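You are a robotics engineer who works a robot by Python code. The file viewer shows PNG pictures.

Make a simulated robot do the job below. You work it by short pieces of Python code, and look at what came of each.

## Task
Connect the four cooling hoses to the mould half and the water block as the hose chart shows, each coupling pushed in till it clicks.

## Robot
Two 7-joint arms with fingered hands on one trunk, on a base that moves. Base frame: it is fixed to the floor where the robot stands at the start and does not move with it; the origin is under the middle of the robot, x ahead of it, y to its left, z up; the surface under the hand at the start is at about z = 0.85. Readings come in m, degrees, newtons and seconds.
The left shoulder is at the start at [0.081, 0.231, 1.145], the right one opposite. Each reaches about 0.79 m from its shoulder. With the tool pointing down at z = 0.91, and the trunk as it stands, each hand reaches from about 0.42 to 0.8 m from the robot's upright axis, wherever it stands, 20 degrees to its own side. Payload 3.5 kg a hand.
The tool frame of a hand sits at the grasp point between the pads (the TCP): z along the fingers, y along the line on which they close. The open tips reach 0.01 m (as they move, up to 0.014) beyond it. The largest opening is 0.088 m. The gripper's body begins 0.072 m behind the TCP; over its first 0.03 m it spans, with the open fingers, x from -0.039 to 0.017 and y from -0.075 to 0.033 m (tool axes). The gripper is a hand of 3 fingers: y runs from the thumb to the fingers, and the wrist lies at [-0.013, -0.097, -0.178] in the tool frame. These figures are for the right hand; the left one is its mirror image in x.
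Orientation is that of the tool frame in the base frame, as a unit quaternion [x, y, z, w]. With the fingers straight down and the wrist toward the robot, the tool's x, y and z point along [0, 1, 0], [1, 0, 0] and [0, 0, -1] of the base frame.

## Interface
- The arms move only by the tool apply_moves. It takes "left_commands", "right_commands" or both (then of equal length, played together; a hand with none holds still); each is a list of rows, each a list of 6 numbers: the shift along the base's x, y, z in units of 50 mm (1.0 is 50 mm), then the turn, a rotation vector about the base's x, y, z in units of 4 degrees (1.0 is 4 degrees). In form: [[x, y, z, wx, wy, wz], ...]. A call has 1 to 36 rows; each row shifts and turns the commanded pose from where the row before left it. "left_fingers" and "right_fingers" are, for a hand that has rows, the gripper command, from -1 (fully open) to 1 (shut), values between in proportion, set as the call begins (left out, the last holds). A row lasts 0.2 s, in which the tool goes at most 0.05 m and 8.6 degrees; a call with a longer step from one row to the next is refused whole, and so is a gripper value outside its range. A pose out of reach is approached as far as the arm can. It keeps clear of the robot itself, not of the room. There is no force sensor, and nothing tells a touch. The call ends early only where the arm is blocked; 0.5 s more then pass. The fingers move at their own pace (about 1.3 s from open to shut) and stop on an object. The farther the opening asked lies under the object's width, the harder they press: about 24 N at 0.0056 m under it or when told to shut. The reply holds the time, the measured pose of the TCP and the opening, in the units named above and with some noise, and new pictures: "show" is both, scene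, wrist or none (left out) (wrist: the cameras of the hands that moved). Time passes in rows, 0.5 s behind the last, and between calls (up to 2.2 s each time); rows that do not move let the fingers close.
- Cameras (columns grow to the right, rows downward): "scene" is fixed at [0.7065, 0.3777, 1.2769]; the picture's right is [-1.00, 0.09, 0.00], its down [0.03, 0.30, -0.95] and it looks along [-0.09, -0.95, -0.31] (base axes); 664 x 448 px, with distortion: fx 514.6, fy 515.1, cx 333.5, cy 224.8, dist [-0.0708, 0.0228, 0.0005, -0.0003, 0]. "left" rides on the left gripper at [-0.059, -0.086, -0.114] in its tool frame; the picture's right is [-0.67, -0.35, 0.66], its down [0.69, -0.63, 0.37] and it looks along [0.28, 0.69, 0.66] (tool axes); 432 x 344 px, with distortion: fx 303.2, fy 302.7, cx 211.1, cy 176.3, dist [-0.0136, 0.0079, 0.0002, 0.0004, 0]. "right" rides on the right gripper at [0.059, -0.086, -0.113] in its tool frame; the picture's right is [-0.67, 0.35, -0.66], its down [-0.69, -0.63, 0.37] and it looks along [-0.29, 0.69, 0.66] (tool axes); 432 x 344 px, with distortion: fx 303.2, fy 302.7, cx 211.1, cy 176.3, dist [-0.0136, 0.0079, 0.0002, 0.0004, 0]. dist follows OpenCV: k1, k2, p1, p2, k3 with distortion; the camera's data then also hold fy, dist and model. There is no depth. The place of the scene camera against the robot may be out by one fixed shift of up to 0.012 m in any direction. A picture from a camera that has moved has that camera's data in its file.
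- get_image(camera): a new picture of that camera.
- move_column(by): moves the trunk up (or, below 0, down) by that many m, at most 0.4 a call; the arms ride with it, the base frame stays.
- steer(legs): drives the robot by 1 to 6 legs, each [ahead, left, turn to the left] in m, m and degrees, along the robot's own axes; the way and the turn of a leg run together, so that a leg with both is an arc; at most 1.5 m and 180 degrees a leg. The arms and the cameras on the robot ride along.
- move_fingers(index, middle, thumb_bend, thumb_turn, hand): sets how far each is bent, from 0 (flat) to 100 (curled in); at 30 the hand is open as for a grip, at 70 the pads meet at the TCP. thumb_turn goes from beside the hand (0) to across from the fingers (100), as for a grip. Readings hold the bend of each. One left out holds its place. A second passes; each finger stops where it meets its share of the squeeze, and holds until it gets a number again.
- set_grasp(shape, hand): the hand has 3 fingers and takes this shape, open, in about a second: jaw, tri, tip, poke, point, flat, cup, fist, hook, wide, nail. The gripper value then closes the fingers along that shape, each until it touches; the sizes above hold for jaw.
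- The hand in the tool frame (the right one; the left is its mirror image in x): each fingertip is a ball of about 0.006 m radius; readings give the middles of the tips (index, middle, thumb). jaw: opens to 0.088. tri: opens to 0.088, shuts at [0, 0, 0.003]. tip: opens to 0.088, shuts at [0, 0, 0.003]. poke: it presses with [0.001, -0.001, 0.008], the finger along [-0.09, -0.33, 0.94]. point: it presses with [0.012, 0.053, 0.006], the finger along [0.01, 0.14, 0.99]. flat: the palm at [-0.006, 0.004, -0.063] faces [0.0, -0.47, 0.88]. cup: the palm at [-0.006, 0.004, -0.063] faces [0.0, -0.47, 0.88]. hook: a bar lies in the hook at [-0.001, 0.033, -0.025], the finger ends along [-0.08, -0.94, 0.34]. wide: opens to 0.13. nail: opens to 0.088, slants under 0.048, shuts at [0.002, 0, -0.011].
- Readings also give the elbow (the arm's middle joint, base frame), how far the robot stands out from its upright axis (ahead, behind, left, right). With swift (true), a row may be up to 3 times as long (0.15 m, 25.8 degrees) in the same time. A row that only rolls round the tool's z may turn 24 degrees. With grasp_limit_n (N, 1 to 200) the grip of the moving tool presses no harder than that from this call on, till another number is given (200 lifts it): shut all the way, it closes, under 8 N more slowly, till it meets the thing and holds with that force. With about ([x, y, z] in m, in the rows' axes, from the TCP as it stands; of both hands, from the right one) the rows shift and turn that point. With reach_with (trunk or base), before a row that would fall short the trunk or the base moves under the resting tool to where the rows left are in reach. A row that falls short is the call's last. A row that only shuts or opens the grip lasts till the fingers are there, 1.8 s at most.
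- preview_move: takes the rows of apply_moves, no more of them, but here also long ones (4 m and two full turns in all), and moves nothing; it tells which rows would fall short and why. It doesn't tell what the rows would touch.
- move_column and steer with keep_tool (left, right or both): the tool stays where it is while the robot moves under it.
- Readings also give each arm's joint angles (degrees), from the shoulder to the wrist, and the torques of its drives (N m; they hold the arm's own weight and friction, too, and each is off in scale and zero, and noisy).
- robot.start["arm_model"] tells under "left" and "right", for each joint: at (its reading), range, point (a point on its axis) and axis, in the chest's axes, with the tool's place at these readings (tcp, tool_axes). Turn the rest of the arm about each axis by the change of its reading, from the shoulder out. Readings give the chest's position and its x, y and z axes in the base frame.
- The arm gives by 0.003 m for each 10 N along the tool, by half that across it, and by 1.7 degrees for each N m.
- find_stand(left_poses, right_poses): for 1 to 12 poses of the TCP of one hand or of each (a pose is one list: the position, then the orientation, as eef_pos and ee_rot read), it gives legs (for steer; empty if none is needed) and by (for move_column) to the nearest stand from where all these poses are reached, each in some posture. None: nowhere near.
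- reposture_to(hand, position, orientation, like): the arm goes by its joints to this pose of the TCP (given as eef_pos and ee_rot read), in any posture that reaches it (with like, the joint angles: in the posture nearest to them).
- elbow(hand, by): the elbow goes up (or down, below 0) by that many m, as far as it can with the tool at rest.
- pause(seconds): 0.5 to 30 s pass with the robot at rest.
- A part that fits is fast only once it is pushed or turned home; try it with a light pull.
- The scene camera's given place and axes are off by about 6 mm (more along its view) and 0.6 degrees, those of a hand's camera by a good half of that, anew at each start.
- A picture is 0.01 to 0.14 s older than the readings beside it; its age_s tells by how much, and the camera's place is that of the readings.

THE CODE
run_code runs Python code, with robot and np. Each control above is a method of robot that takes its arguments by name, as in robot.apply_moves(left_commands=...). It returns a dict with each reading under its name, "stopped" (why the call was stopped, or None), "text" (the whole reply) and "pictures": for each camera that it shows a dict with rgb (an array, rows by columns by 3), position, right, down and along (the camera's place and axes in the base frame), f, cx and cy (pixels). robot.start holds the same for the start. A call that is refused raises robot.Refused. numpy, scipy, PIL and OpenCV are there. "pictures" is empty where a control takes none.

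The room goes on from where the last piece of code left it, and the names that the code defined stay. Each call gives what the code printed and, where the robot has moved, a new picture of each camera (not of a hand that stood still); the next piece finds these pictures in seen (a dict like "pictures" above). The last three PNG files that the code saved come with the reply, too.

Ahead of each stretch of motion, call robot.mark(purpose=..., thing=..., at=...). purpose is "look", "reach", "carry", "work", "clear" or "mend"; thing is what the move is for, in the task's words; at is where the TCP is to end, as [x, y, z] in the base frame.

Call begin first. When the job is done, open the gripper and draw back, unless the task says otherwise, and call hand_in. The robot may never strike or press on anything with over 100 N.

Request:
begin()

```text
The code runs in /workdir/runs/start0.
time_s: 0.0
left_eef_pos: [0.4644, -0.0596, 1.1298]
left_ee_rot: [0.708, 0.706, 0.0, -0.001]
left_width: 0.0877
left_shape: jaw
left_bend: [30.0, 30.0, 30.0, 97.0]
left_fingertips: [[-0.0049, 0.0487, 0.0018], [0.009, 0.0504, 0.0026], [0.0002, -0.0499, 0.0013]]
left_joint angles: [132.1, 36.1, -82.3, 98.0, 119.3, -102.5, 123.1]
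left_joint torques: [10.7, 3.22, 4.17, -4.24, -0.32, -0.05, -0.08]
left_elbow: [0.3296, 0.2395, 1.3151]
right_eef_pos: [0.3729, -0.4195, 1.129]
right_ee_rot: [0.707, 0.707, 0.0, -0.001]
right_width: 0.0876
right_shape: jaw
right_bend: [30.0, 30.0, 30.0, 97.0]
right_fingertips: [[0.0048, 0.0488, 0.0032], [-0.0093, 0.0501, 0.0035], [-0.0004, -0.0499, 0.0009]]
right_joint angles: [53.4, 145.8, -40.2, 122.6, 144.3, -52.9, 21.8]
right_joint torques: [1.6, 5.88, 4.24, -3.95, 0.0, 0.28, 0.04]
right_elbow: [-0.0134, -0.441, 1.323]
trunk travel left (down, up): [-0.2, 0.255]
robot x, y, heading: [0.001, 0.0007, 0.2]
stands out: [0.528, 0.23, 0.307, 0.51]
chest position: [0.024, -0.0014, 1.1223]
chest axes: [[0.9849, 0.0003, -0.1732], [0.0, 1.0, 0.0015], [0.1732, -0.0015, 0.9849]]
at 0 s; pictures: scene, right, left
```

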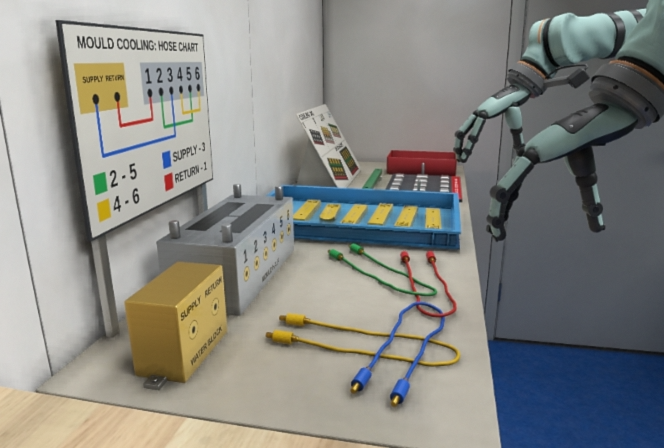

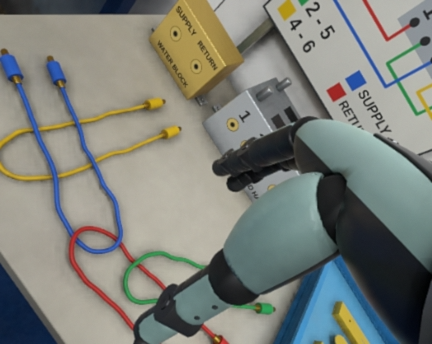

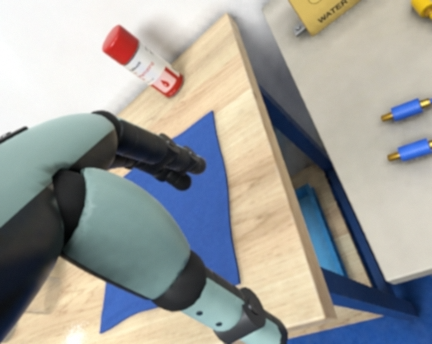

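```python
import numpy as np, cv2, os
from PIL import Image
S=robot.start
print(S.keys())
for k,p in S['pictures'].items():
    print(k,{a:(b if a!='rgb' else b.shape) for a,b in p.items()})
print(S['arm_model'])
def up(p,name,box=None,s=3):
    im=Image.fromarray(p['rgb'] if isinstance(p,dict) else p)
    if box: im=im.crop(box)
    im=im.resize((im.width*s,im.height*s),Image.BICUBIC)
    im.save(name)
up(S['pictures']['scene'],'a.png',s=2)
up(S['pictures']['right'],'b.png',s=3)
up(S['pictures']['left'],'c.png',s=3)
print(os.getcwd())
```

```text
dict_keys(['stopped', 'text', 'time_s', 'left_eef_pos', 'left_ee_rot', 'left_width', 'left_shape', 'left_bend', 'left_fingertips', 'left_joint angles', 'left_joint torques', 'left_elbow', 'right_eef_pos', 'right_ee_rot', 'right_width', 'right_shape', 'right_bend', 'right_fingertips', 'right_joint angles', 'right_joint torques', 'right_elbow', 'trunk travel left (down, up)', 'robot x, y, heading', 'stands out', 'chest position', 'chest axes', 'pictures', 'arm_model'])
scene {'position': array([0.7065, 0.3777, 1.2769]), 'right': array([-0.9956,  0.0937,  0.    ]), 'down': array([ 0.0286,  0.3039, -0.9523]), 'along': array([-0.0893, -0.9481, -0.3052]), 'f': 514.6, 'cx': 333.5, 'cy': 224.8, 'fy': 515.1, 'dist': array([-0.0708,  0.0228,  0.0005, -0.0003,  0.    ]), 'model': 'radial', 'age_s': 0.058, 'rgb': (448, 664, 3)}
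right {'position': array([ 0.2867, -0.3613,  1.2442]), 'right': array([ 0.3506, -0.6709,  0.6536]), 'down': array([-0.6298, -0.6854, -0.3656]), 'along': array([ 0.6932, -0.2834, -0.6627]), 'f': 303.2, 'cx': 211.1, 'cy': 176.3, 'fy': 302.7, 'dist': array([-0.0136,  0.0079,  0.0002,  0.0004,  0.    ]), 'model': 'radial', 'age_s': 0.031, 'rgb': (344, 432, 3)}
left {'position': array([ 0.3775, -0.1192,  1.2432]), 'right': array([-0.3481, -0.6701, -0.6556]), 'down': array([-0.6302,  0.685 , -0.3656]), 'along': array([ 0.6941,  0.2859, -0.6608]), 'f': 303.2, 'cx': 211.1, 'cy': 176.3, 'fy': 302.7, 'dist': array([-0.0136,  0.0079,  0.0002,  0.0004,  0.    ]), 'model': 'radial', 'age_s': 0.052, 'rgb': (344, 432, 3)}
{'left': {'at': [132.13, 36.13, -82.31, 98.02, 119.34, -102.55, 123.15], 'range': [[-66.0, 170.0], [-23.0, 147.0], [-147.0, 147.0], [2.0, 144.0], [-164.0, 164.0], [-164.0, 164.0], [-172.0, 172.0]], 'point': [[0.0372, 0.1747, 0.0006], [0.0519, 0.2323, 0.0323], [0.1151, 0.2434, 0.0959], [0.2669, 0.2409, 0.2449], [0.292, 0.1493, 0.2585], [0.3016, -0.0443, 0.2444], [0.3419, -0.0444, 0.2069]], 'axis': [[0.0005, -0.9558, -0.2941], [-0.6725, -0.218, 0.7072], [-0.6999, -0.1234, -0.7035], [0.6987, 0.0865, -0.7102], [-0.0494, 0.9961, 0.0727], [-0.8599, 0.4734, -0.1909], [-0.732, 0.0016, 0.6813]], 'slides': [False, False, False, False, False, False, False], 'tcp': [0.4281, -0.0574, 0.0862], 'tool_axes': [[0.0003, 1.0, -0.002], [0.9846, 0.0, 0.1746], [0.1746, -0.002, -0.9846]]}, 'right': {'at': [53.36, 145.82, -40.16, 122.63, 144.28, -52.92, 21.81], 'range': [[-66.0, 170.0], [-23.0, 147.0], [-147.0, 147.0], [2.0, 144.0], [-164.0, 164.0], [-164.0, 164.0], [-172.0, 172.0]], 'point': [[0.0371, -0.1713, 0.0011], [0.053, -0.2363, 0.0089], [0.0076, -0.2937, 0.0619], [-0.0735, -0.4361,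 0.1976], [0.0187, -0.4472, 0.2219], [0.212, -0.4284, 0.2292], [0.2523, -0.4285, 0.1917]], 'axis': [[-0.001, -0.9549, 0.2969], [-0.595, -0.2381, -0.7677], [-0.5025, -0.6353, 0.5865], [-0.0958, 0.7151, 0.6925], [0.9946, 0.0968, 0.0376], [0.5851, -0.8043, -0.1038], [0.732, -0.0015, -0.6813]], 'slides': [False, False, False, False, False, False, False], 'tcp': [0.3384, -0.416, 0.071], 'tool_axes': [[0.0002, 1.0, -0.0019], [0.9846, 0.0001, 0.1746], [0.1746, -0.0019, -0.9846]]}}
/workdir/runs/start0
at 0 s; pictures: a.png, b.png, c.png
```

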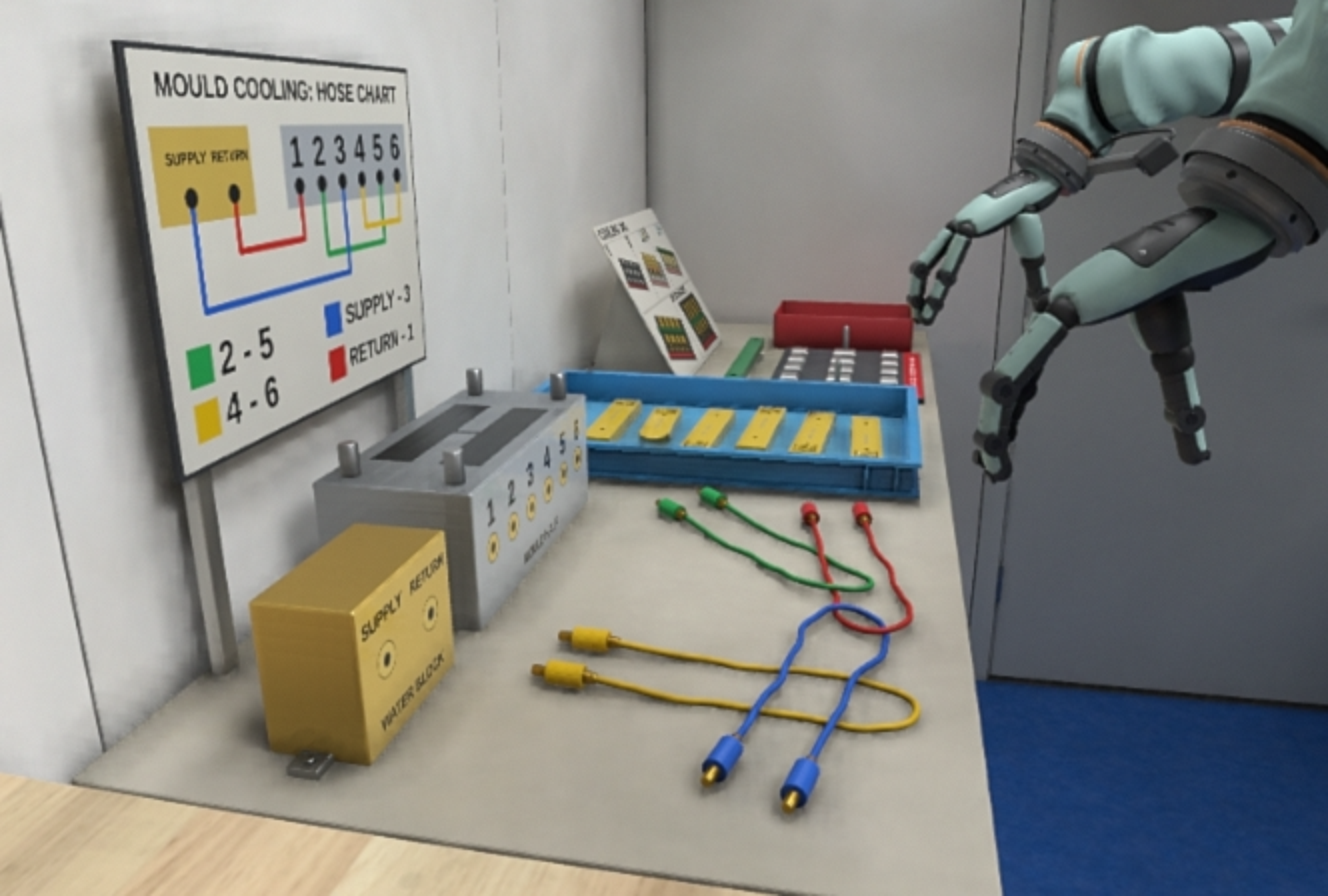

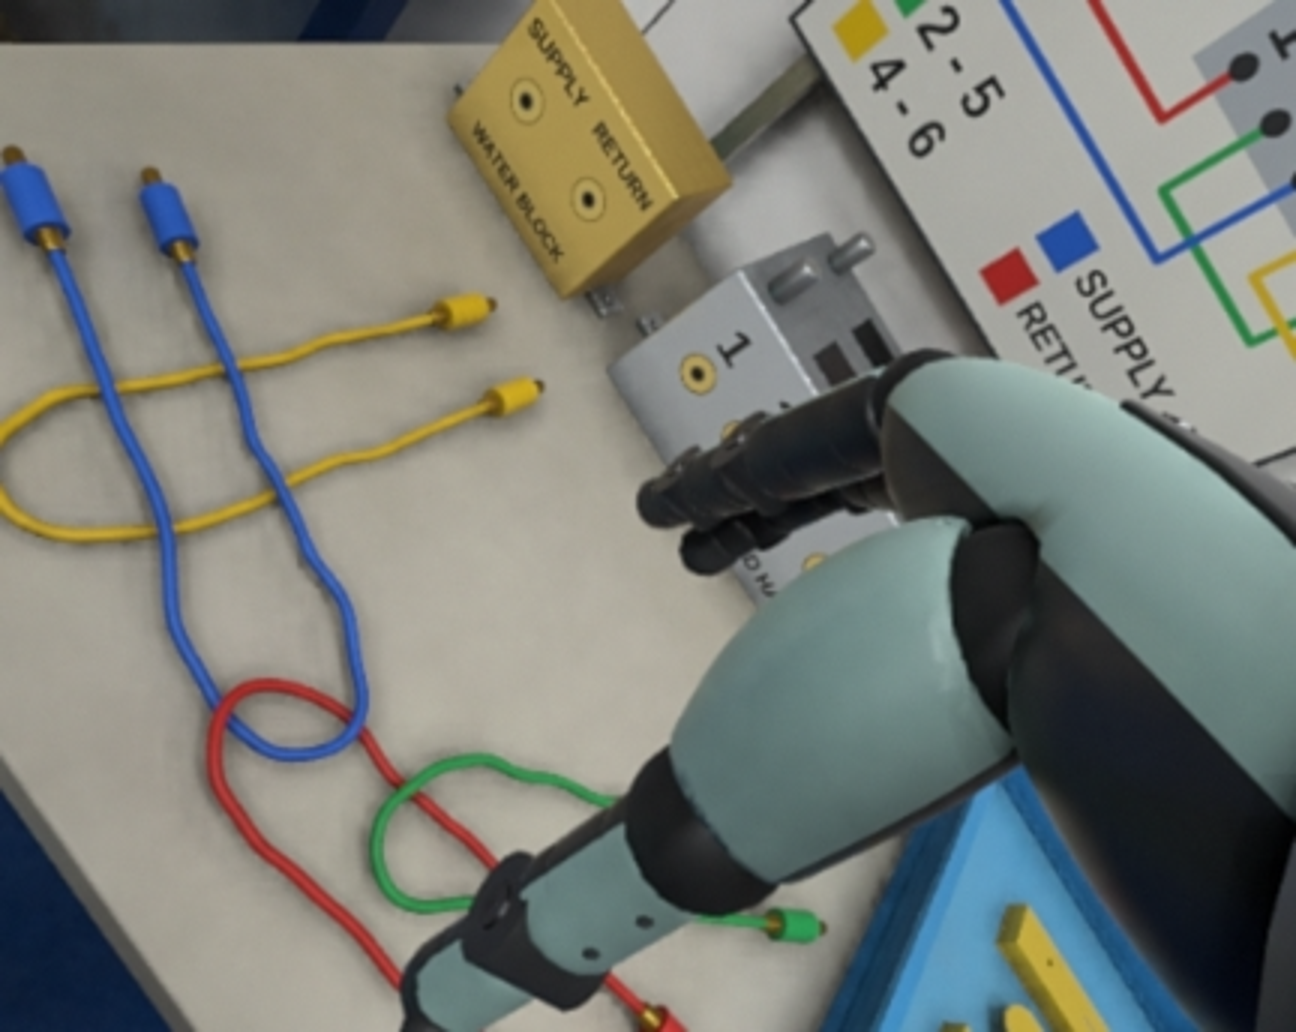

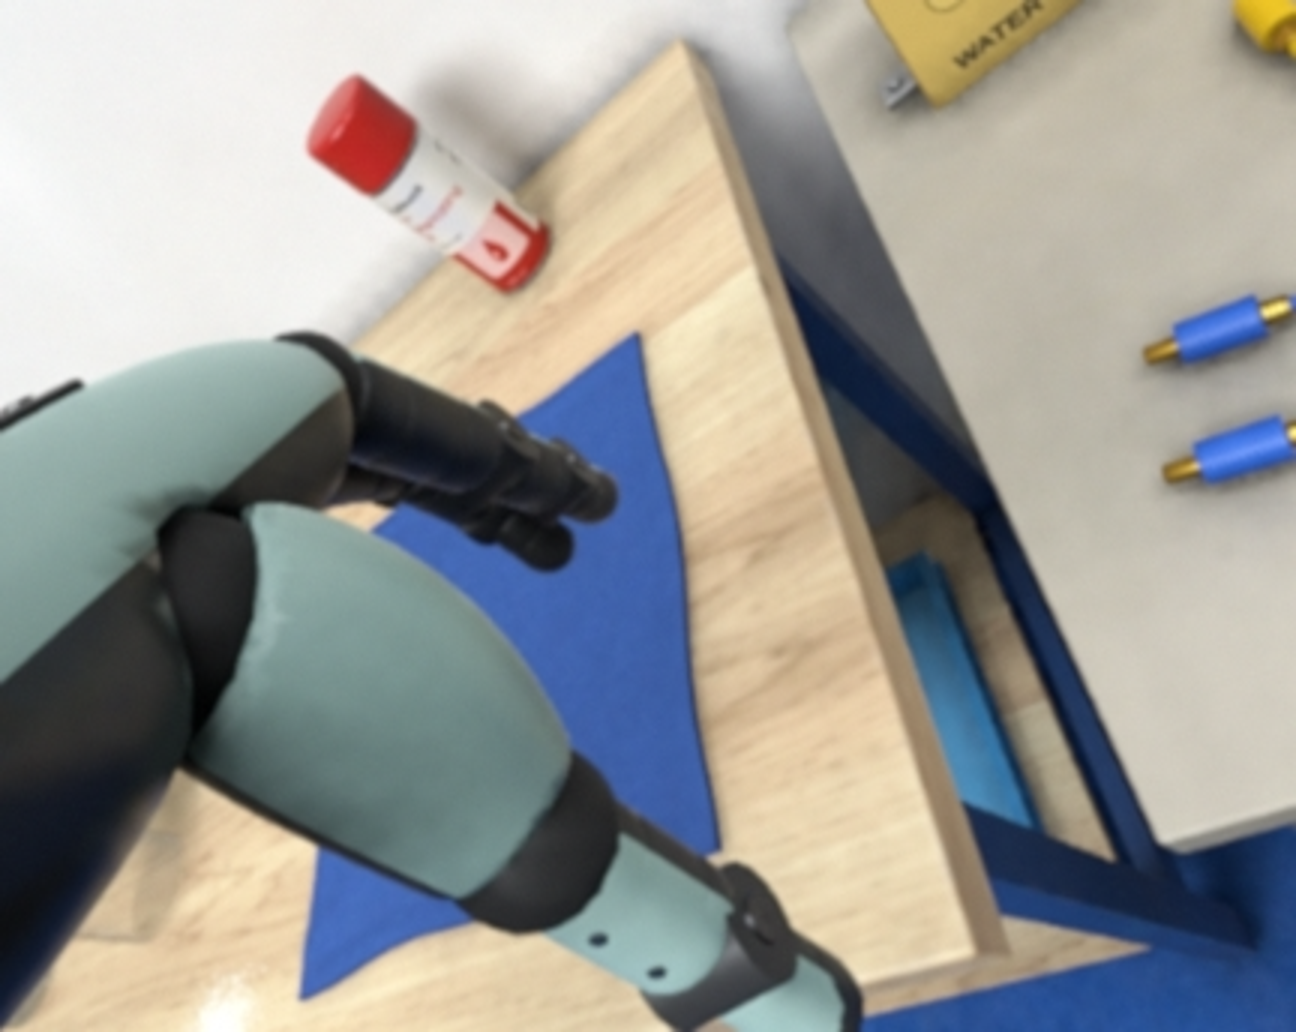

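```python
from scipy.spatial.transform import Rotation as Rot
def Kof(p): return np.array([[p['f'],0,p['cx']],[0,p['fy'],p['cy']],[0,0,1.]])
def Rof(p):
    R=np.array([p['right'],p['down'],p['along']],float); U,_,Vt=np.linalg.svd(R); return U@Vt
def ray(p,uv):
    n=cv2.undistortPoints(np.array([[uv]],float),Kof(p),np.array(p['dist'],float)).ravel()
    d=Rof(p).T@np.array([n[0],n[1],1.]); return np.array(p['position'],float),d/np.linalg.norm(d)
def proj(p,X):
    X=np.atleast_2d(np.array(X,float)); Xc=(X-p['position'])@Rof(p).T
    uv,_=cv2.projectPoints(Xc,np.zeros(3),np.zeros(3),Kof(p),np.array(p['dist'],float)); return uv.reshape(-1,2)
def onz(p,uv,z):
    o,d=ray(p,uv); return o+d*(z-o[2])/d[2]
def tri(obs):
    A=np.zeros((3,3));b=np.zeros(3);rs=[]
    for p,uv in obs:
        o,d=ray(p,uv);M=np.eye(3)-np.outer(d,d);A+=M;b+=M@o;rs.append((o,M))
    X=np.linalg.solve(A,b); return X,[round(float(np.linalg.norm(M@(X-o))),4) for o,M in rs]
def avg(cam,n=6):
    ps=[robot.get_image(camera=cam)['pictures'][cam] for i in range(n)]
    p=dict(ps[-1]); p['rgb']=np.clip(np.mean([q['rgb'].astype(float) for q in ps],0)+.5,0,255).astype(np.uint8)
    for k in ['position','right','down','along']: p[k]=np.mean([q[k] for q in ps],0)
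    return p
from PIL import ImageDraw
def crop(p,name,box,s=6,step=10,pts=None):
    rgb=p['rgb'] if isinstance(p,dict) else p
    x0,y0,x1,y1=box
    im=Image.fromarray(rgb).crop(box).resize(((x1-x0)*s,(y1-y0)*s),Image.BICUBIC)
    d=ImageDraw.Draw(im)
    for x in range((x0//step+1)*step,x1,step):
        X=(x-x0+.5)*s; d.line([X,0,X,8],fill=(255,0,255)); d.text((X+2,8),str(x),fill=(255,0,255))
    for y in range((y0//step+1)*step,y1,step):
        Y=(y-y0+.5)*s; d.line([0,Y,8,Y],fill=(255,0,255)); d.text((10,Y-4),str(y),fill=(255,0,255))
    if pts is not None:
        for u,v in pts:
            X=(u-x0+.5)*s;Y=(v-y0+.5)*s; d.line([X-5,Y,X+5,Y],fill=(255,0,0)); d.line([X,Y-5,X,Y+5],fill=(255,0,0))
    if name: im.save(name)
    return im
sc0=avg('scene');r0=avg('right');l0=avg('left')
print(r0['position'],S['pictures']['right']['position'])
crop(sc0,'a.png',(110,170,320,400),5)
crop(sc0,'b.png',(255,230,475,420),6)
crop(r0,'c.png',(130,0,310,210),6)
```

```text
[ 0.2867 -0.3613  1.2442] [ 0.2867 -0.3613  1.2442]
at 0 s; pictures: a.png, b.png, c.png
```

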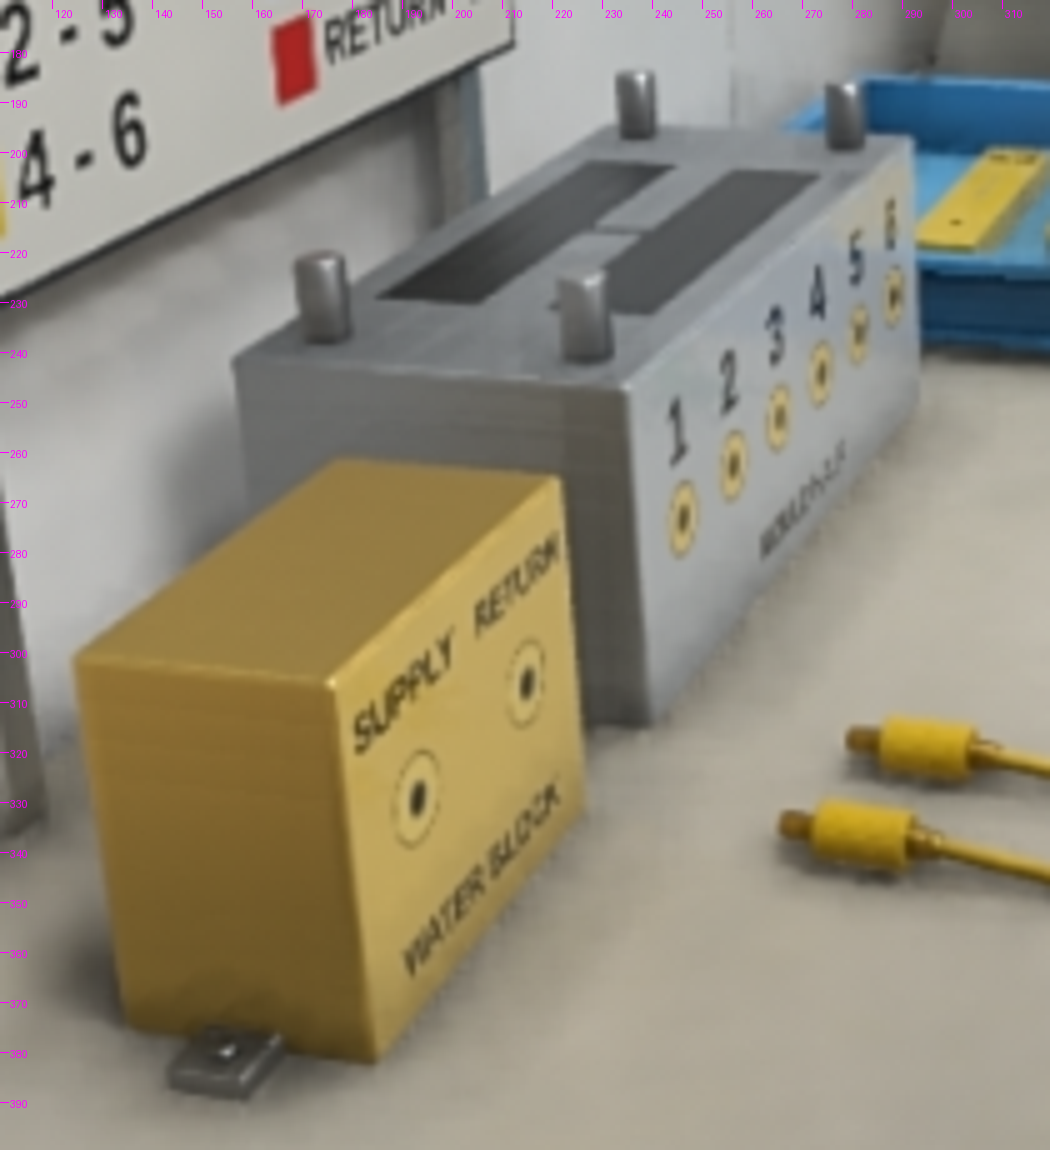

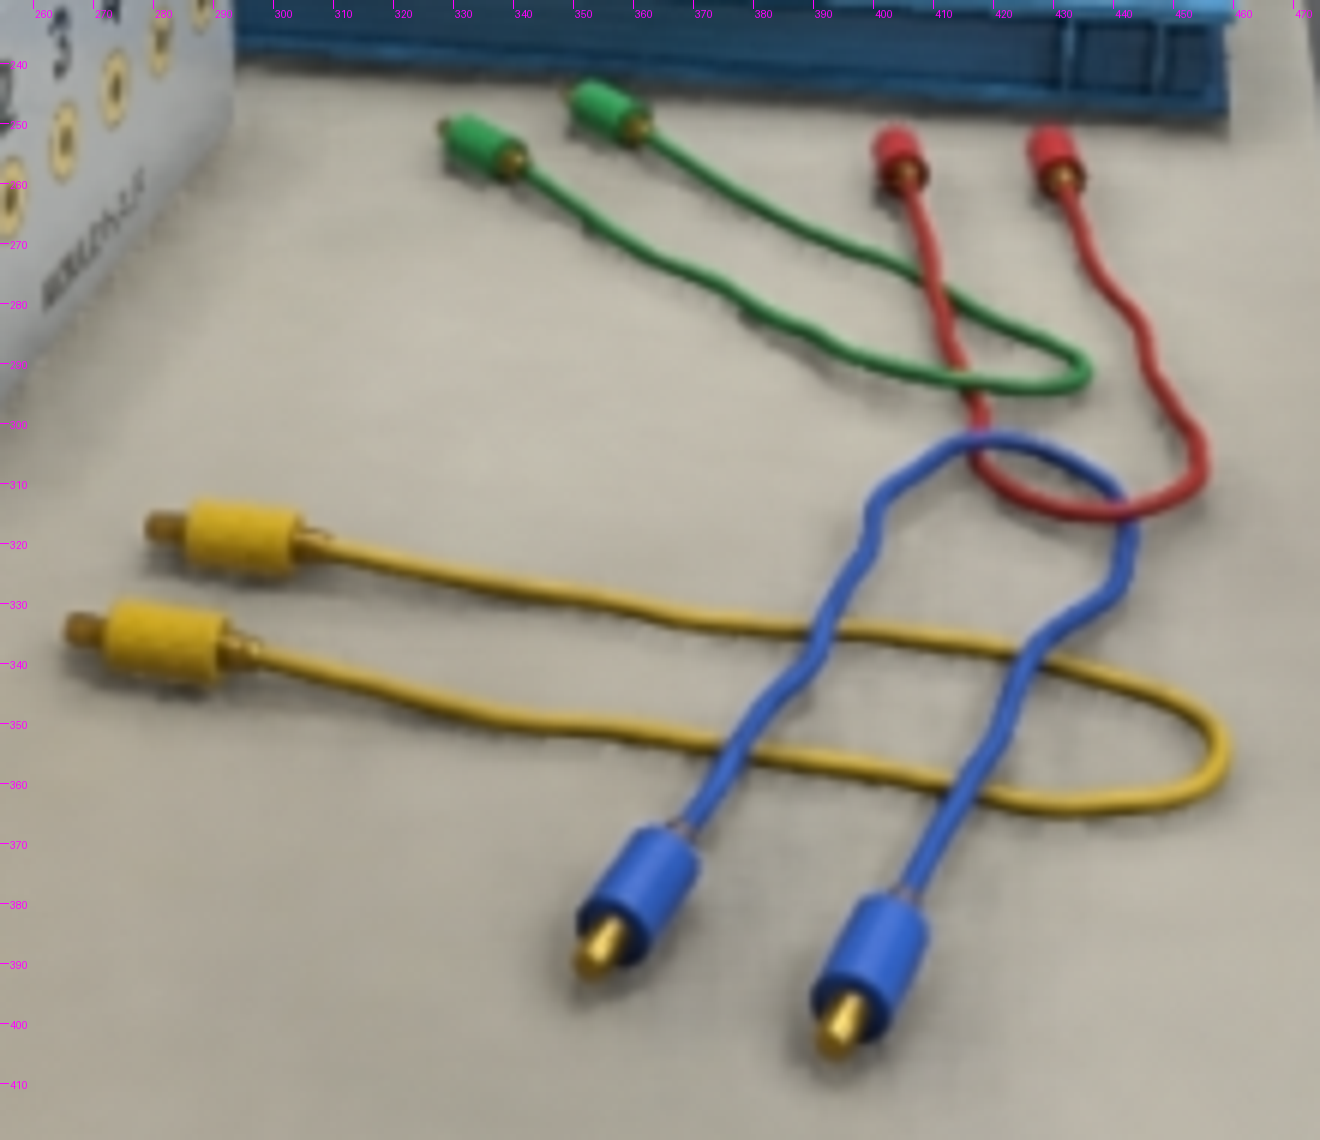

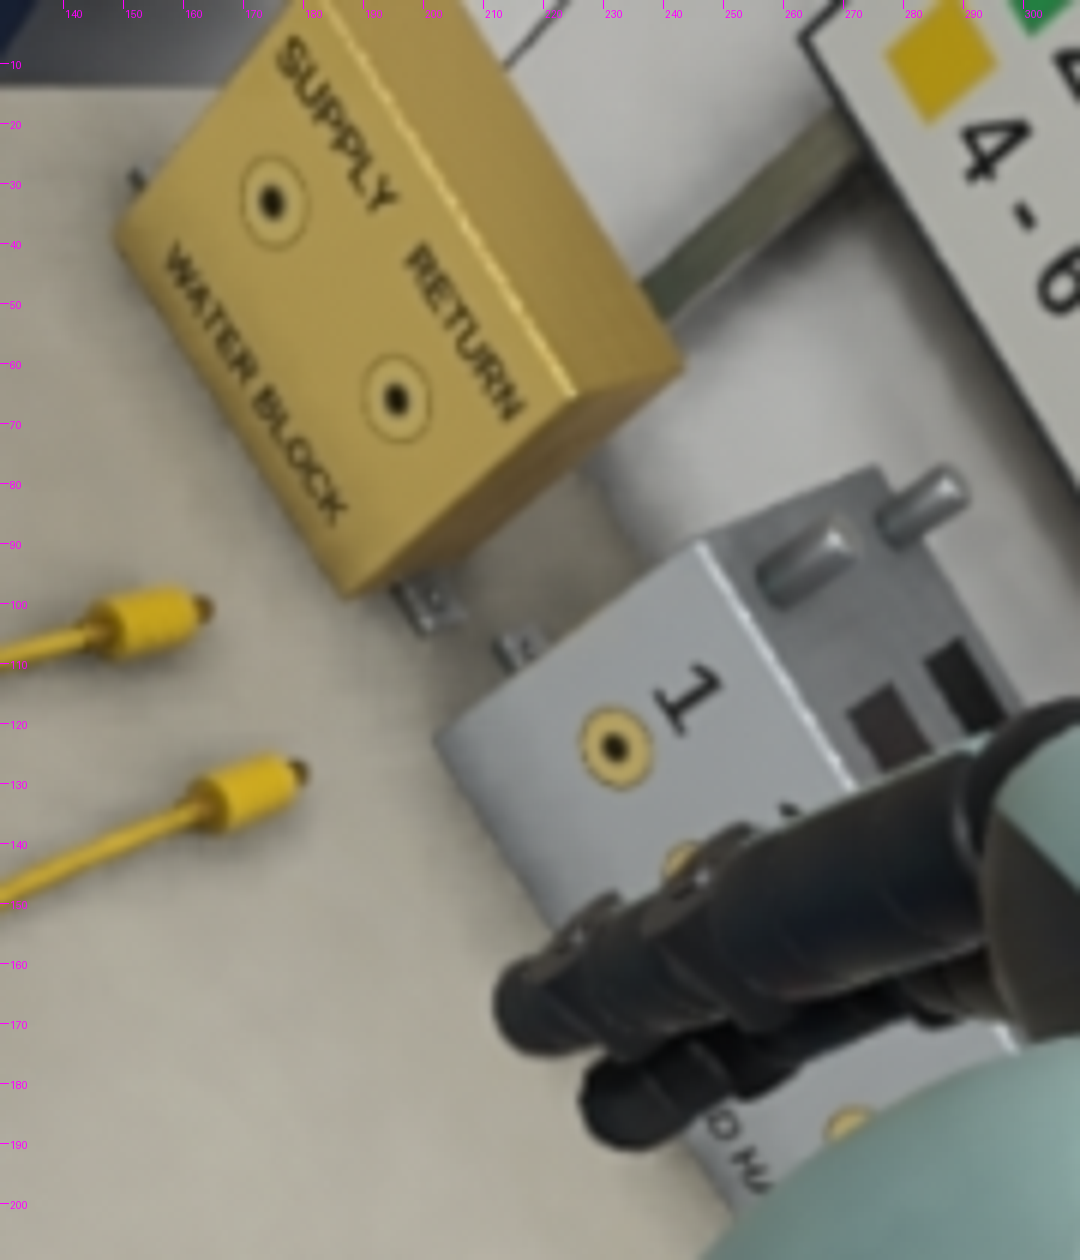

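```python
crop(r0,'a.png',(0,35,100,110),10)
crop(l0,'b.png',(280,0,432,180),6)
crop(r0,'c.png',(60,215,290,344),5)
def px(box,s,X,Y): return (box[0]+X/s-.5,box[1]+Y/s-.5)
A=lambda X,Y:px((110,170),5,X,Y)
B=lambda X,Y:px((255,230),6,X,Y)
C=lambda X,Y:px((130,0),6,X,Y)
for n,a,c in [('sup',A(418,798),C(272,203)),('ret',A(527,684),C(396,399)),('p1',A(684,518),C(615,747)),
 ('wb bl',A(376,1064),C(112,237)),('wb br',A(586,815),C(345,600)),('wb tr',A(560,477),C(575,397)),('wb trb',A(335,459),C(686,364)),
 ('m bl',A(651,729),C(433,739)),('m tl',A(626,385),C(702,542)),('m tlb',A(233,361),C(878,464)),
 ('y1tip',B(68,628),C(208,607)),('y2tip',B(148,526),C(303,772))]:
    print(n,*tri([(sc0,a),(r0,c)]))
```

```text
sup [ 0.84548441 -0.28982625  0.91065052] [0.0006, 0.0006]
ret [ 0.82325422 -0.36054539  0.91078102] [0.0003, 0.0003]
p1 [ 0.78282564 -0.48813747  0.91142653] [0.0001, 0.0001]
wb bl [ 0.85780236 -0.25539599  0.84603195] [0.0002, 0.0002]
wb br [ 0.81390498 -0.39658359  0.84524589] [0.0014, 0.0014]
wb tr [ 0.81337147 -0.39717376  0.96539577] [0.0002, 0.0002]
wb trb [ 0.88849579 -0.41854965  0.96547299] [0.0004, 0.0004]
m bl [ 0.79593361 -0.45161218  0.84696623] [0.0006, 0.0006]
m tl [ 0.79680083 -0.45380571  0.97551718] [0.0001, 0.0001]
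m tlb [ 0.93847952 -0.49563622  0.97458294] [0.0006, 0.0006]
y1tip [ 0.74673305 -0.36576668  0.85534234] [0.0003, 0.0003]
y2tip [ 0.72540735 -0.42237558  0.85504152] [0.0001, 0.0001]
at 0 s; pictures: a.png, b.png, c.png
```

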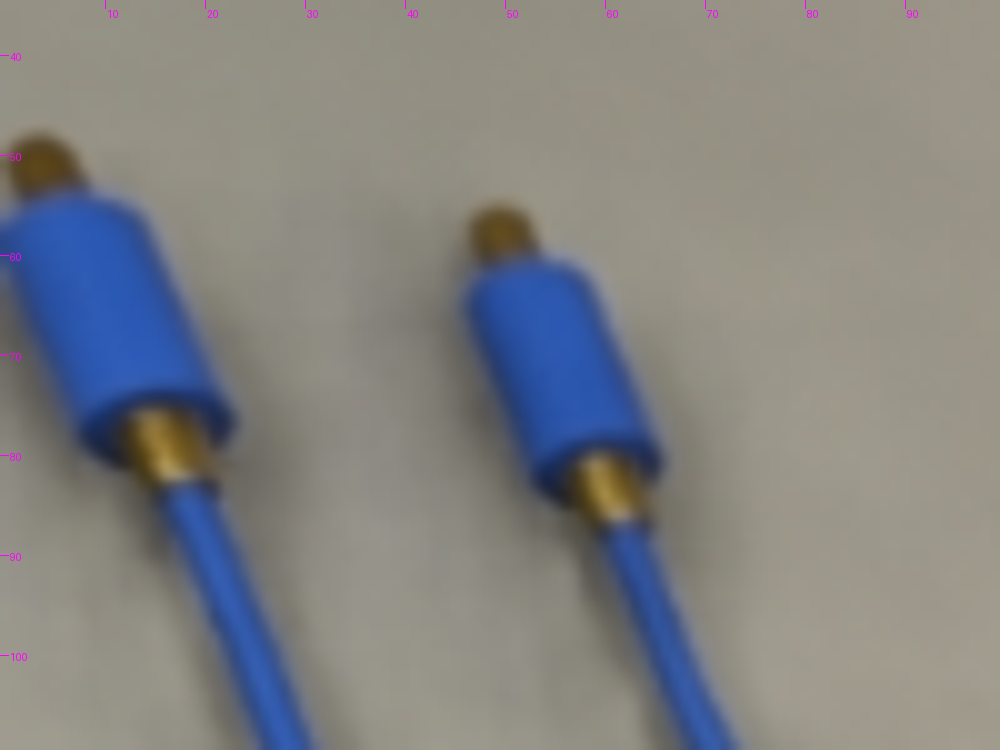

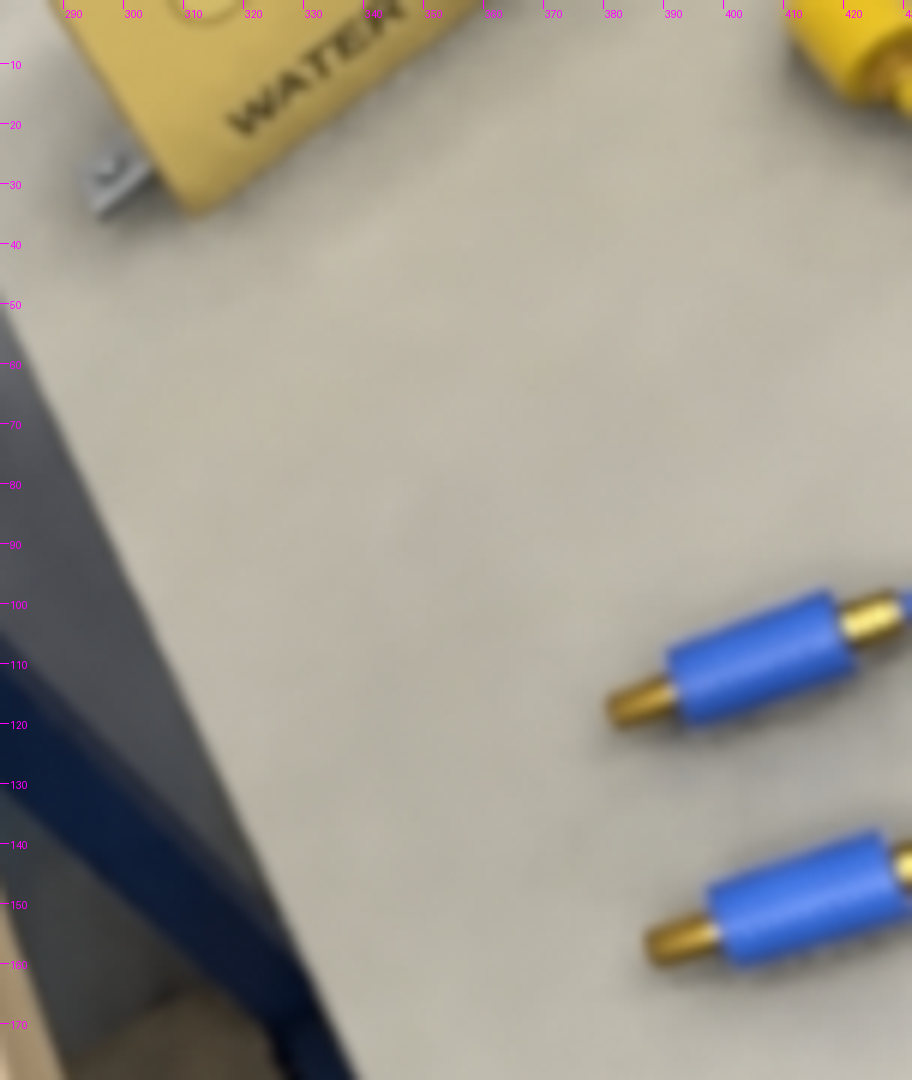

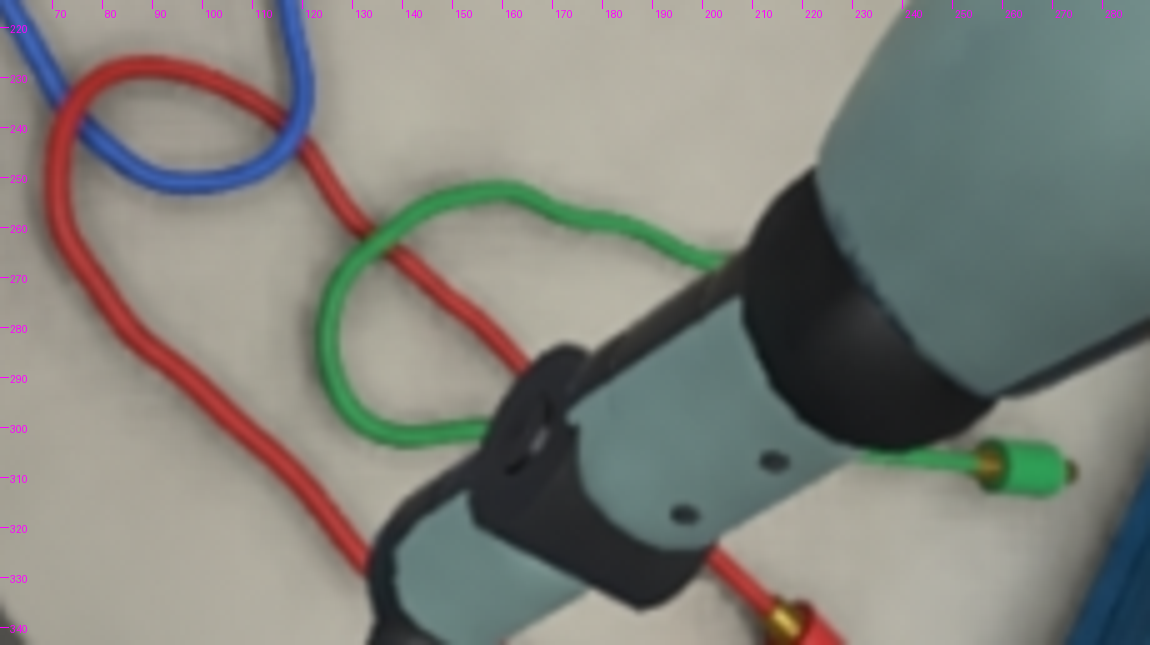

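```python
np.set_printoptions(precision=4,suppress=True,linewidth=160)
Lc=lambda X,Y:px((280,0),6,X,Y)
Ra=lambda X,Y:px((0,35),10,X,Y)
print('b1 tip',*tri([(sc0,B(591,966)),(r0,Ra(500,228)),(l0,Lc(613,712))]))
print('b2 tip',*tri([(sc0,B(833,1042)),(r0,Ra(40,158)),(l0,Lc(652,948))]))
print('b1 front',*tri([(sc0,B(612,930)),(l0,Lc(677,689))]))
print('b2 front',*tri([(sc0,B(850,1005)),(l0,Lc(718,928))]))
print('b1 back',*tri([(r0,Ra(597,470)),(l0,Lc(843,631))]))
print('wb bl',*tri([(sc0,A(376,1064)),(r0,C(112,237)),(l0,Lc(197,218))]))
for n,(X,Y) in dict(tip=(613,712),front=(677,689),back=(843,631),fer=(900,611),e1=(832,589),e2=(855,673),n1=(640,682),n2=(651,720)).items():
    print(n,onz(l0,Lc(X,Y),0.856))
def topview(p,z,xr=(0.35,1.0),yr=(-0.95,-0.1),res=0.00075):
    xs=np.arange(xr[1],xr[0],-res); ys=np.arange(yr[1],yr[0],-res)
    XX,YY=np.meshgrid(xs,ys,indexing='ij')
    P=np.stack([XX.ravel(),YY.ravel(),np.full(XX.size,z)],1)
    Xc=(P-p['position'])@Rof(p).T
    x=Xc[:,0]/Xc[:,2];y=Xc[:,1]/Xc[:,2];r2=x*x+y*y;k=p['dist']
    g=1+k[0]*r2+k[1]*r2*r2
    u=p['f']*(x*g+2*k[2]*x*y+k[3]*(r2+2*x*x))+p['cx'];v=p['fy']*(y*g+k[2]*(r2+2*y*y)+2*k[3]*x*y)+p['cy']
    u[Xc[:,2]<0]=-10
    im=cv2.remap(p['rgb'],u.reshape(XX.shape).astype(np.float32),v.reshape(XX.shape).astype(np.float32),cv2.INTER_CUBIC)
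    im=Image.fromarray(im);d=ImageDraw.Draw(im)
    for x in np.arange(np.ceil(xr[0]*20)/20,xr[1],0.05):
        Y=(xr[1]-x)/res; d.line([0,Y,im.width,Y],fill=(255,255,255),width=1); d.text((2,Y),'%.2f'%x,fill=(255,0,255))
    for y in np.arange(np.ceil(yr[0]*20)/20,yr[1],0.05):
        X=(yr[1]-y)/res; d.line([X,0,X,im.height],fill=(255,255,255),width=1); d.text((X+2,2),'%.2f'%y,fill=(255,0,255))
    return im
topview(sc0,0.853).save('a.png'); topview(r0,0.853).save('b.png')
```

```text
b1 tip [ 0.6256 -0.2071  0.8548] [0.0018, 0.0016, 0.0031]
b2 tip [ 0.577  -0.1737  0.8553] [0.0014, 0.0013, 0.0025]
b1 front [ 0.6198 -0.22    0.8545] [0.0018, 0.0018]
b2 front [ 0.5713 -0.186   0.8549] [0.0014, 0.0014]
b1 back [ 0.5986 -0.2444  0.8638] [0.0014, 0.0014]
wb bl [ 0.8583 -0.258   0.8473] [0.0023, 0.0029, 0.005]
tip [ 0.6271 -0.2097  0.856 ]
front [ 0.6207 -0.2208  0.856 ]
back [ 0.6048 -0.2476  0.856 ]
fer [ 0.5997 -0.2562  0.856 ]
e1 [ 0.614  -0.2537  0.856 ]
e2 [ 0.5957 -0.2417  0.856 ]
n1 [ 0.6283 -0.2179  0.856 ]
n2 [ 0.6192 -0.2126  0.856 ]
at 0 s; pictures: a.png, b.png
```

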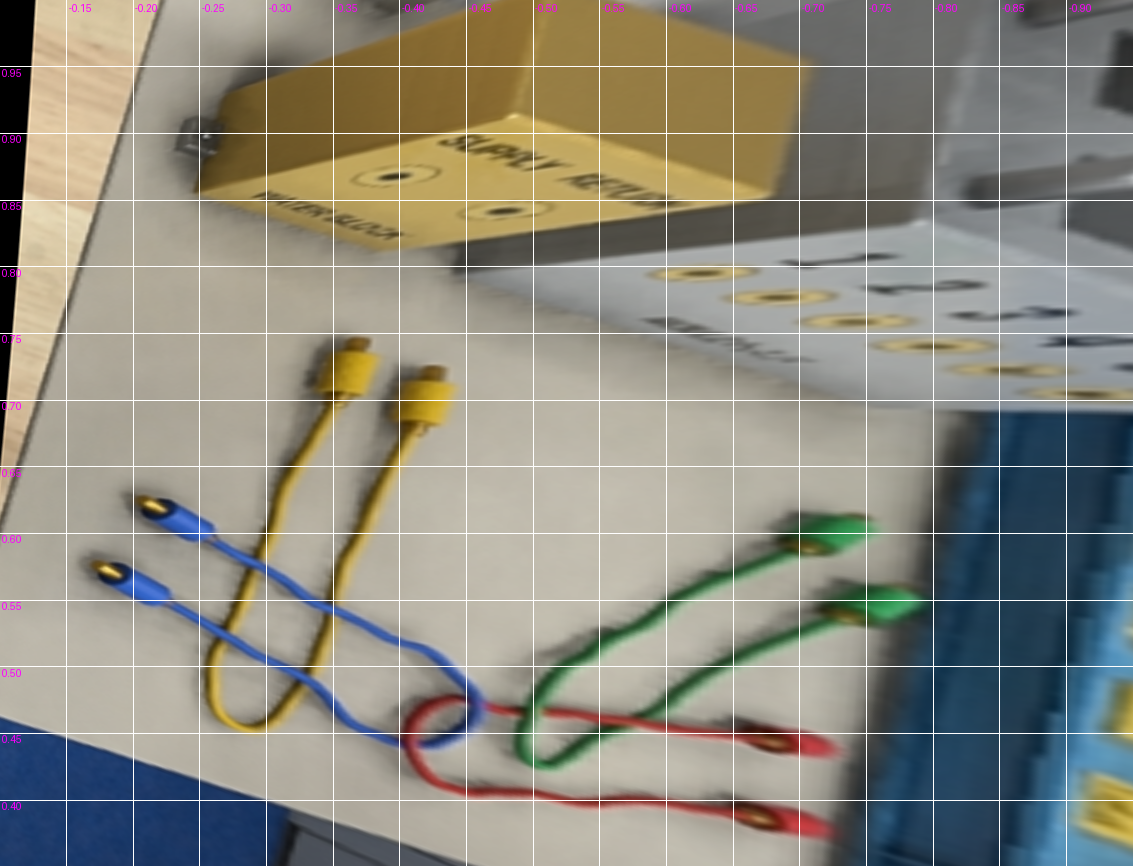

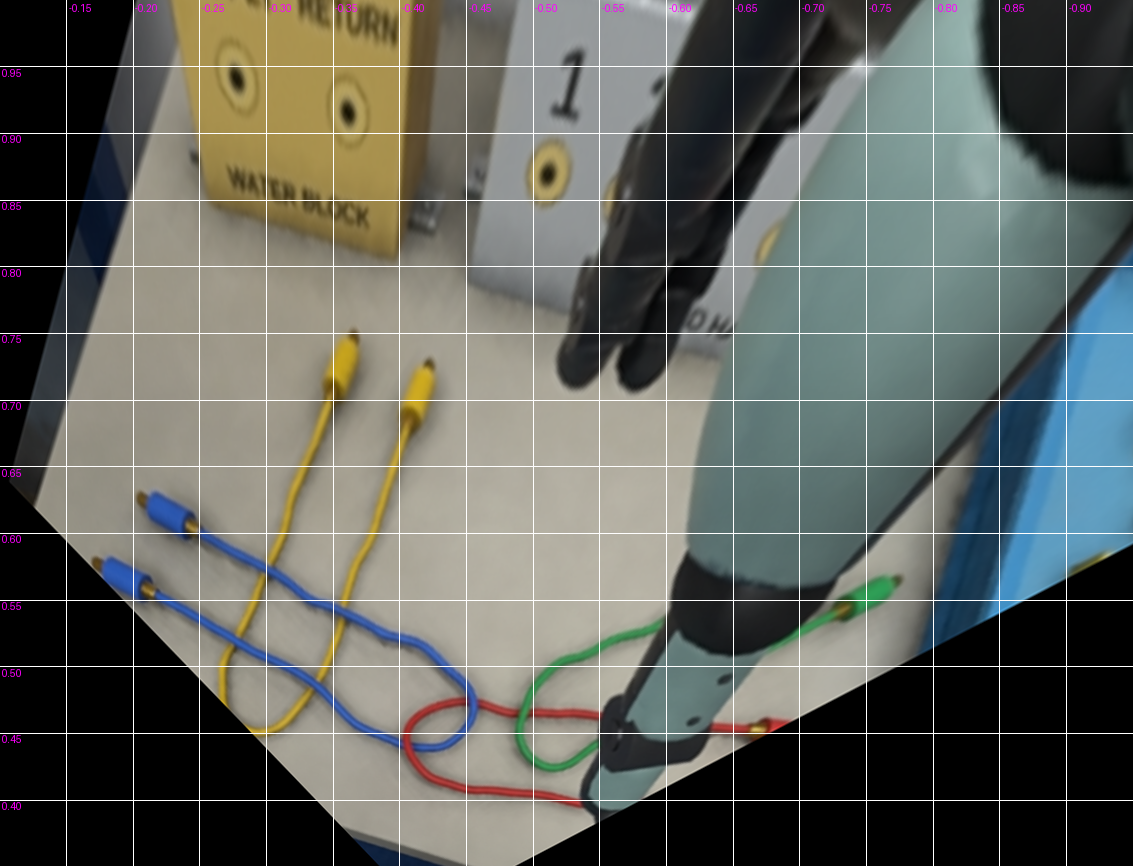

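```python
yaw0=np.radians(-17.3); U=np.array([np.cos(yaw0),np.sin(yaw0),0]); V=np.array([-np.sin(yaw0),np.cos(yaw0),0]); Z=np.array([0,0,1.])
def buv(X): X=np.array(X); return np.array([X@U,X@V,X[2]])
def W(u,v,z): return u*U+v*V+z*Z
ports={}
for n,a in zip(['S','R',1,2,3,4,5,6],[A(418,798),A(527,684),A(684,518),A(734,466),A(779,418),A(821,373),A(859,334),A(895,296)]):
    ports[n]=onz(sc0,a,0.911); print(n,ports[n],buv(ports[n]))
def gripR(hand,heading,tilt=15):
    # heading: direction of nipple (deg, base frame); hand leans back by tilt
    h=np.radians(heading); a=np.array([np.cos(h),np.sin(h),0]); l=np.array([-np.sin(h),np.cos(h),0]); t=np.radians(tilt)
    z=-Z*np.cos(t)+a*np.sin(t); y=l if hand=='right' else -l
    return np.stack([np.cross(y,z),y,z],1)
def pose(p,R): return list(map(float,p))+list(map(float,Rot.from_matrix(R).as_quat()))
RP=[pose(ports[k]-0.02*U,gripR('right',-17.3)) for k in ['R',1,2,4,5,6]]
RP+=[pose([0.72,-0.357,0.858],gripR('right',-20)),pose([0.60,-0.72,0.858],gripR('right',-62)),pose([0.555,-0.75,0.858],gripR('right',-62)),pose([0.445,-0.69,0.858],gripR('right',-96)),pose([0.385,-0.69,0.858],gripR('right',-96))]
LP=[pose(ports[k]-0.02*U,gripR('left',-17.3)) for k in ['S',3]]+[pose([0.613,-0.234,0.858],gripR('left',59)),pose([0.564,-0.2,0.858],gripR('left',59))]
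for kw in [dict(right_poses=RP),dict(left_poses=LP),dict(left_poses=LP,right_poses=RP)]:
    r=robot.find_stand(**kw); print(r if r is None else r.get('text',r))
```

```text
S [ 0.8459 -0.2903  0.911 ] [ 0.8939 -0.0256  0.911 ]
R [ 0.8234 -0.3607  0.911 ] [ 0.8934 -0.0995  0.911 ]
1 [ 0.783  -0.4895  0.911 ] [ 0.8931 -0.2345  0.911 ]
2 [ 0.7674 -0.5383  0.911 ] [ 0.8927 -0.2858  0.911 ]
3 [ 0.752 -0.588  0.911] [ 0.8928 -0.3378  0.911 ]
4 [ 0.7361 -0.6393  0.911 ] [ 0.8929 -0.3915  0.911 ]
5 [ 0.7204 -0.6879  0.911 ] [ 0.8924 -0.4425  0.911 ]
6 [ 0.7042 -0.7396  0.911 ] [ 0.8923 -0.4967  0.911 ]
legs: [[0.225, -0.15, 0.0]]
by: -0.1
legs: [[0.225, -0.525, 0.0]]
by: 0.0
legs: None
by: None
at 0 s; pictures: scene
```

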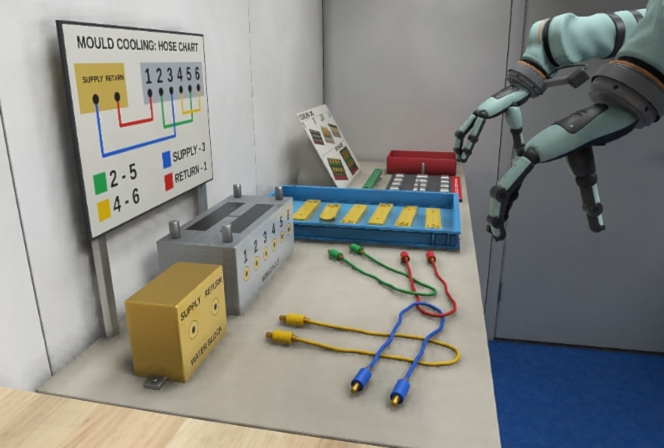

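```python
from scipy.optimize import least_squares
AM=S['arm_model']
def fk(hand,q):
    m=AM[hand]; R=np.eye(3); t=np.zeros(3); pts=[]
    for i in range(7):
        a=np.array(m['axis'][i]); a/=np.linalg.norm(a); p=np.array(m['point'][i])
        pts.append(R@p+t)
        Ri=Rot.from_rotvec(a*np.radians(q[i]-m['at'][i])).as_matrix()
        t=R@(p-Ri@p)+t; R=R@Ri
    return R@np.array(m['tcp'])+t, R@np.array(m['tool_axes']).T, np.array(pts)
Cp=np.array(S['chest position']); CR=np.array(S['chest axes']).T
for h in ['left','right']:
    p,R,pts=fk(h,AM[h]['at']); print(h,CR@p+Cp); print((CR@pts.T).T+Cp); print(np.linalg.norm(pts[3]-pts[1]),np.linalg.norm(pts[5]-pts[3]))
p0=np.array(S['right_eef_pos'])
for x in [0.70,0.75,0.8,0.85,0.9,0.95]:
    d=(np.array([x,-0.231,0.93])-p0)/0.05
    r=robot.preview_move(right_commands=[list(d)+[0,0,0]]); print(x,r['text'])
```

```text
left [ 0.4606 -0.0588  1.133 ]
[[ 0.0607  0.1733  1.1167]
 [ 0.0807  0.2309  1.1455]
 [ 0.154   0.2419  1.1972]
 [ 0.3293  0.2392  1.3176]
 [ 0.3564  0.1476  1.3265]
 [ 0.3634 -0.046   1.3107]
 [ 0.3966 -0.046   1.2668]]
0.30248590049785795 0.28730363728988884
right [ 0.3696 -0.4174  1.133 ]
[[ 0.0607 -0.1727  1.1167]
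 [ 0.0777 -0.2377  1.1215]
 [ 0.0422 -0.2952  1.1815]
 [-0.0142 -0.4378  1.329 ]
 [ 0.0809 -0.4489  1.3369]
 [ 0.2725 -0.4301  1.3107]
 [ 0.3057 -0.4301  1.2668]]
0.3025392205979251 0.2873466547569329
0.7 every row is in reach
right fingertips at the last pose, as now bent (base frame): [[0.748, -0.225, 0.93], [0.749, -0.239, 0.929], [0.649, -0.23, 0.931]]
0.75 every row is in reach
right fingertips at the last pose, as now bent (base frame): [[0.798, -0.225, 0.93], [0.799, -0.239, 0.929], [0.699, -0.23, 0.931]]
0.8 right hand would fall short: row 1 (row 1: the arm is stretched; short by 0.032 m and 0.0 degrees; the last pose is in reach with the trunk moved by -0.1 m; with reach_with the robot looks for a place from which the rows are in reach)
right fingertips at the last pose, as now bent (base frame): [[0.848, -0.225, 0.93], [0.849, -0.239, 0.929], [0.749, -0.23, 0.931]]
0.85 right hand would fall short: row 1 (row 1: the arm is stretched; short by 0.09 m and 0.0 degrees; no clear posture reaches the last pose from here; it does with the base 0.1 m ahead and 0.0 to the left and the trunk moved by -0.15; with reach_with the robot looks for a place from which the rows are in reach)
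right fingertips at the last pose, as now bent (base frame): [[0.898, -0.225, 0.93], [0.899, -0.239, 0.929], [0.799, -0.23, 0.931]]
0.9 right hand would fall short: row 1 (row 1: the arm is stretched; short by 0.147 m and 0.0 degrees; no clear posture reaches the last pose from here; it does with the base 0.2 m ahead and 0.0 to the left; with reach_with the robot looks for a place from which the rows are in reach)
right fingertips at the last pose, as now bent (base frame): [[0.948, -0.225, 0.93], [0.949, -0.239, 0.929], [0.849, -0.23, 0.931]]
0.95 right hand would fall short: row 1 (row 1: the arm is stretched; short by 0.204 m and 0.0 degrees; no clear posture reaches the last pose from here; it does with the base 0.2 m ahead and 0.0 to the left and the trunk moved by -0.15; with reach_with the robot looks for a place from which the rows are in reach)
right fingertips at the last pose, as now bent (base frame): [[0.998, -0.225, 0.93], [0.999, -0.239, 0.929], [0.899, -0.23, 0.931]]
at 0 s; pictures: scene
```

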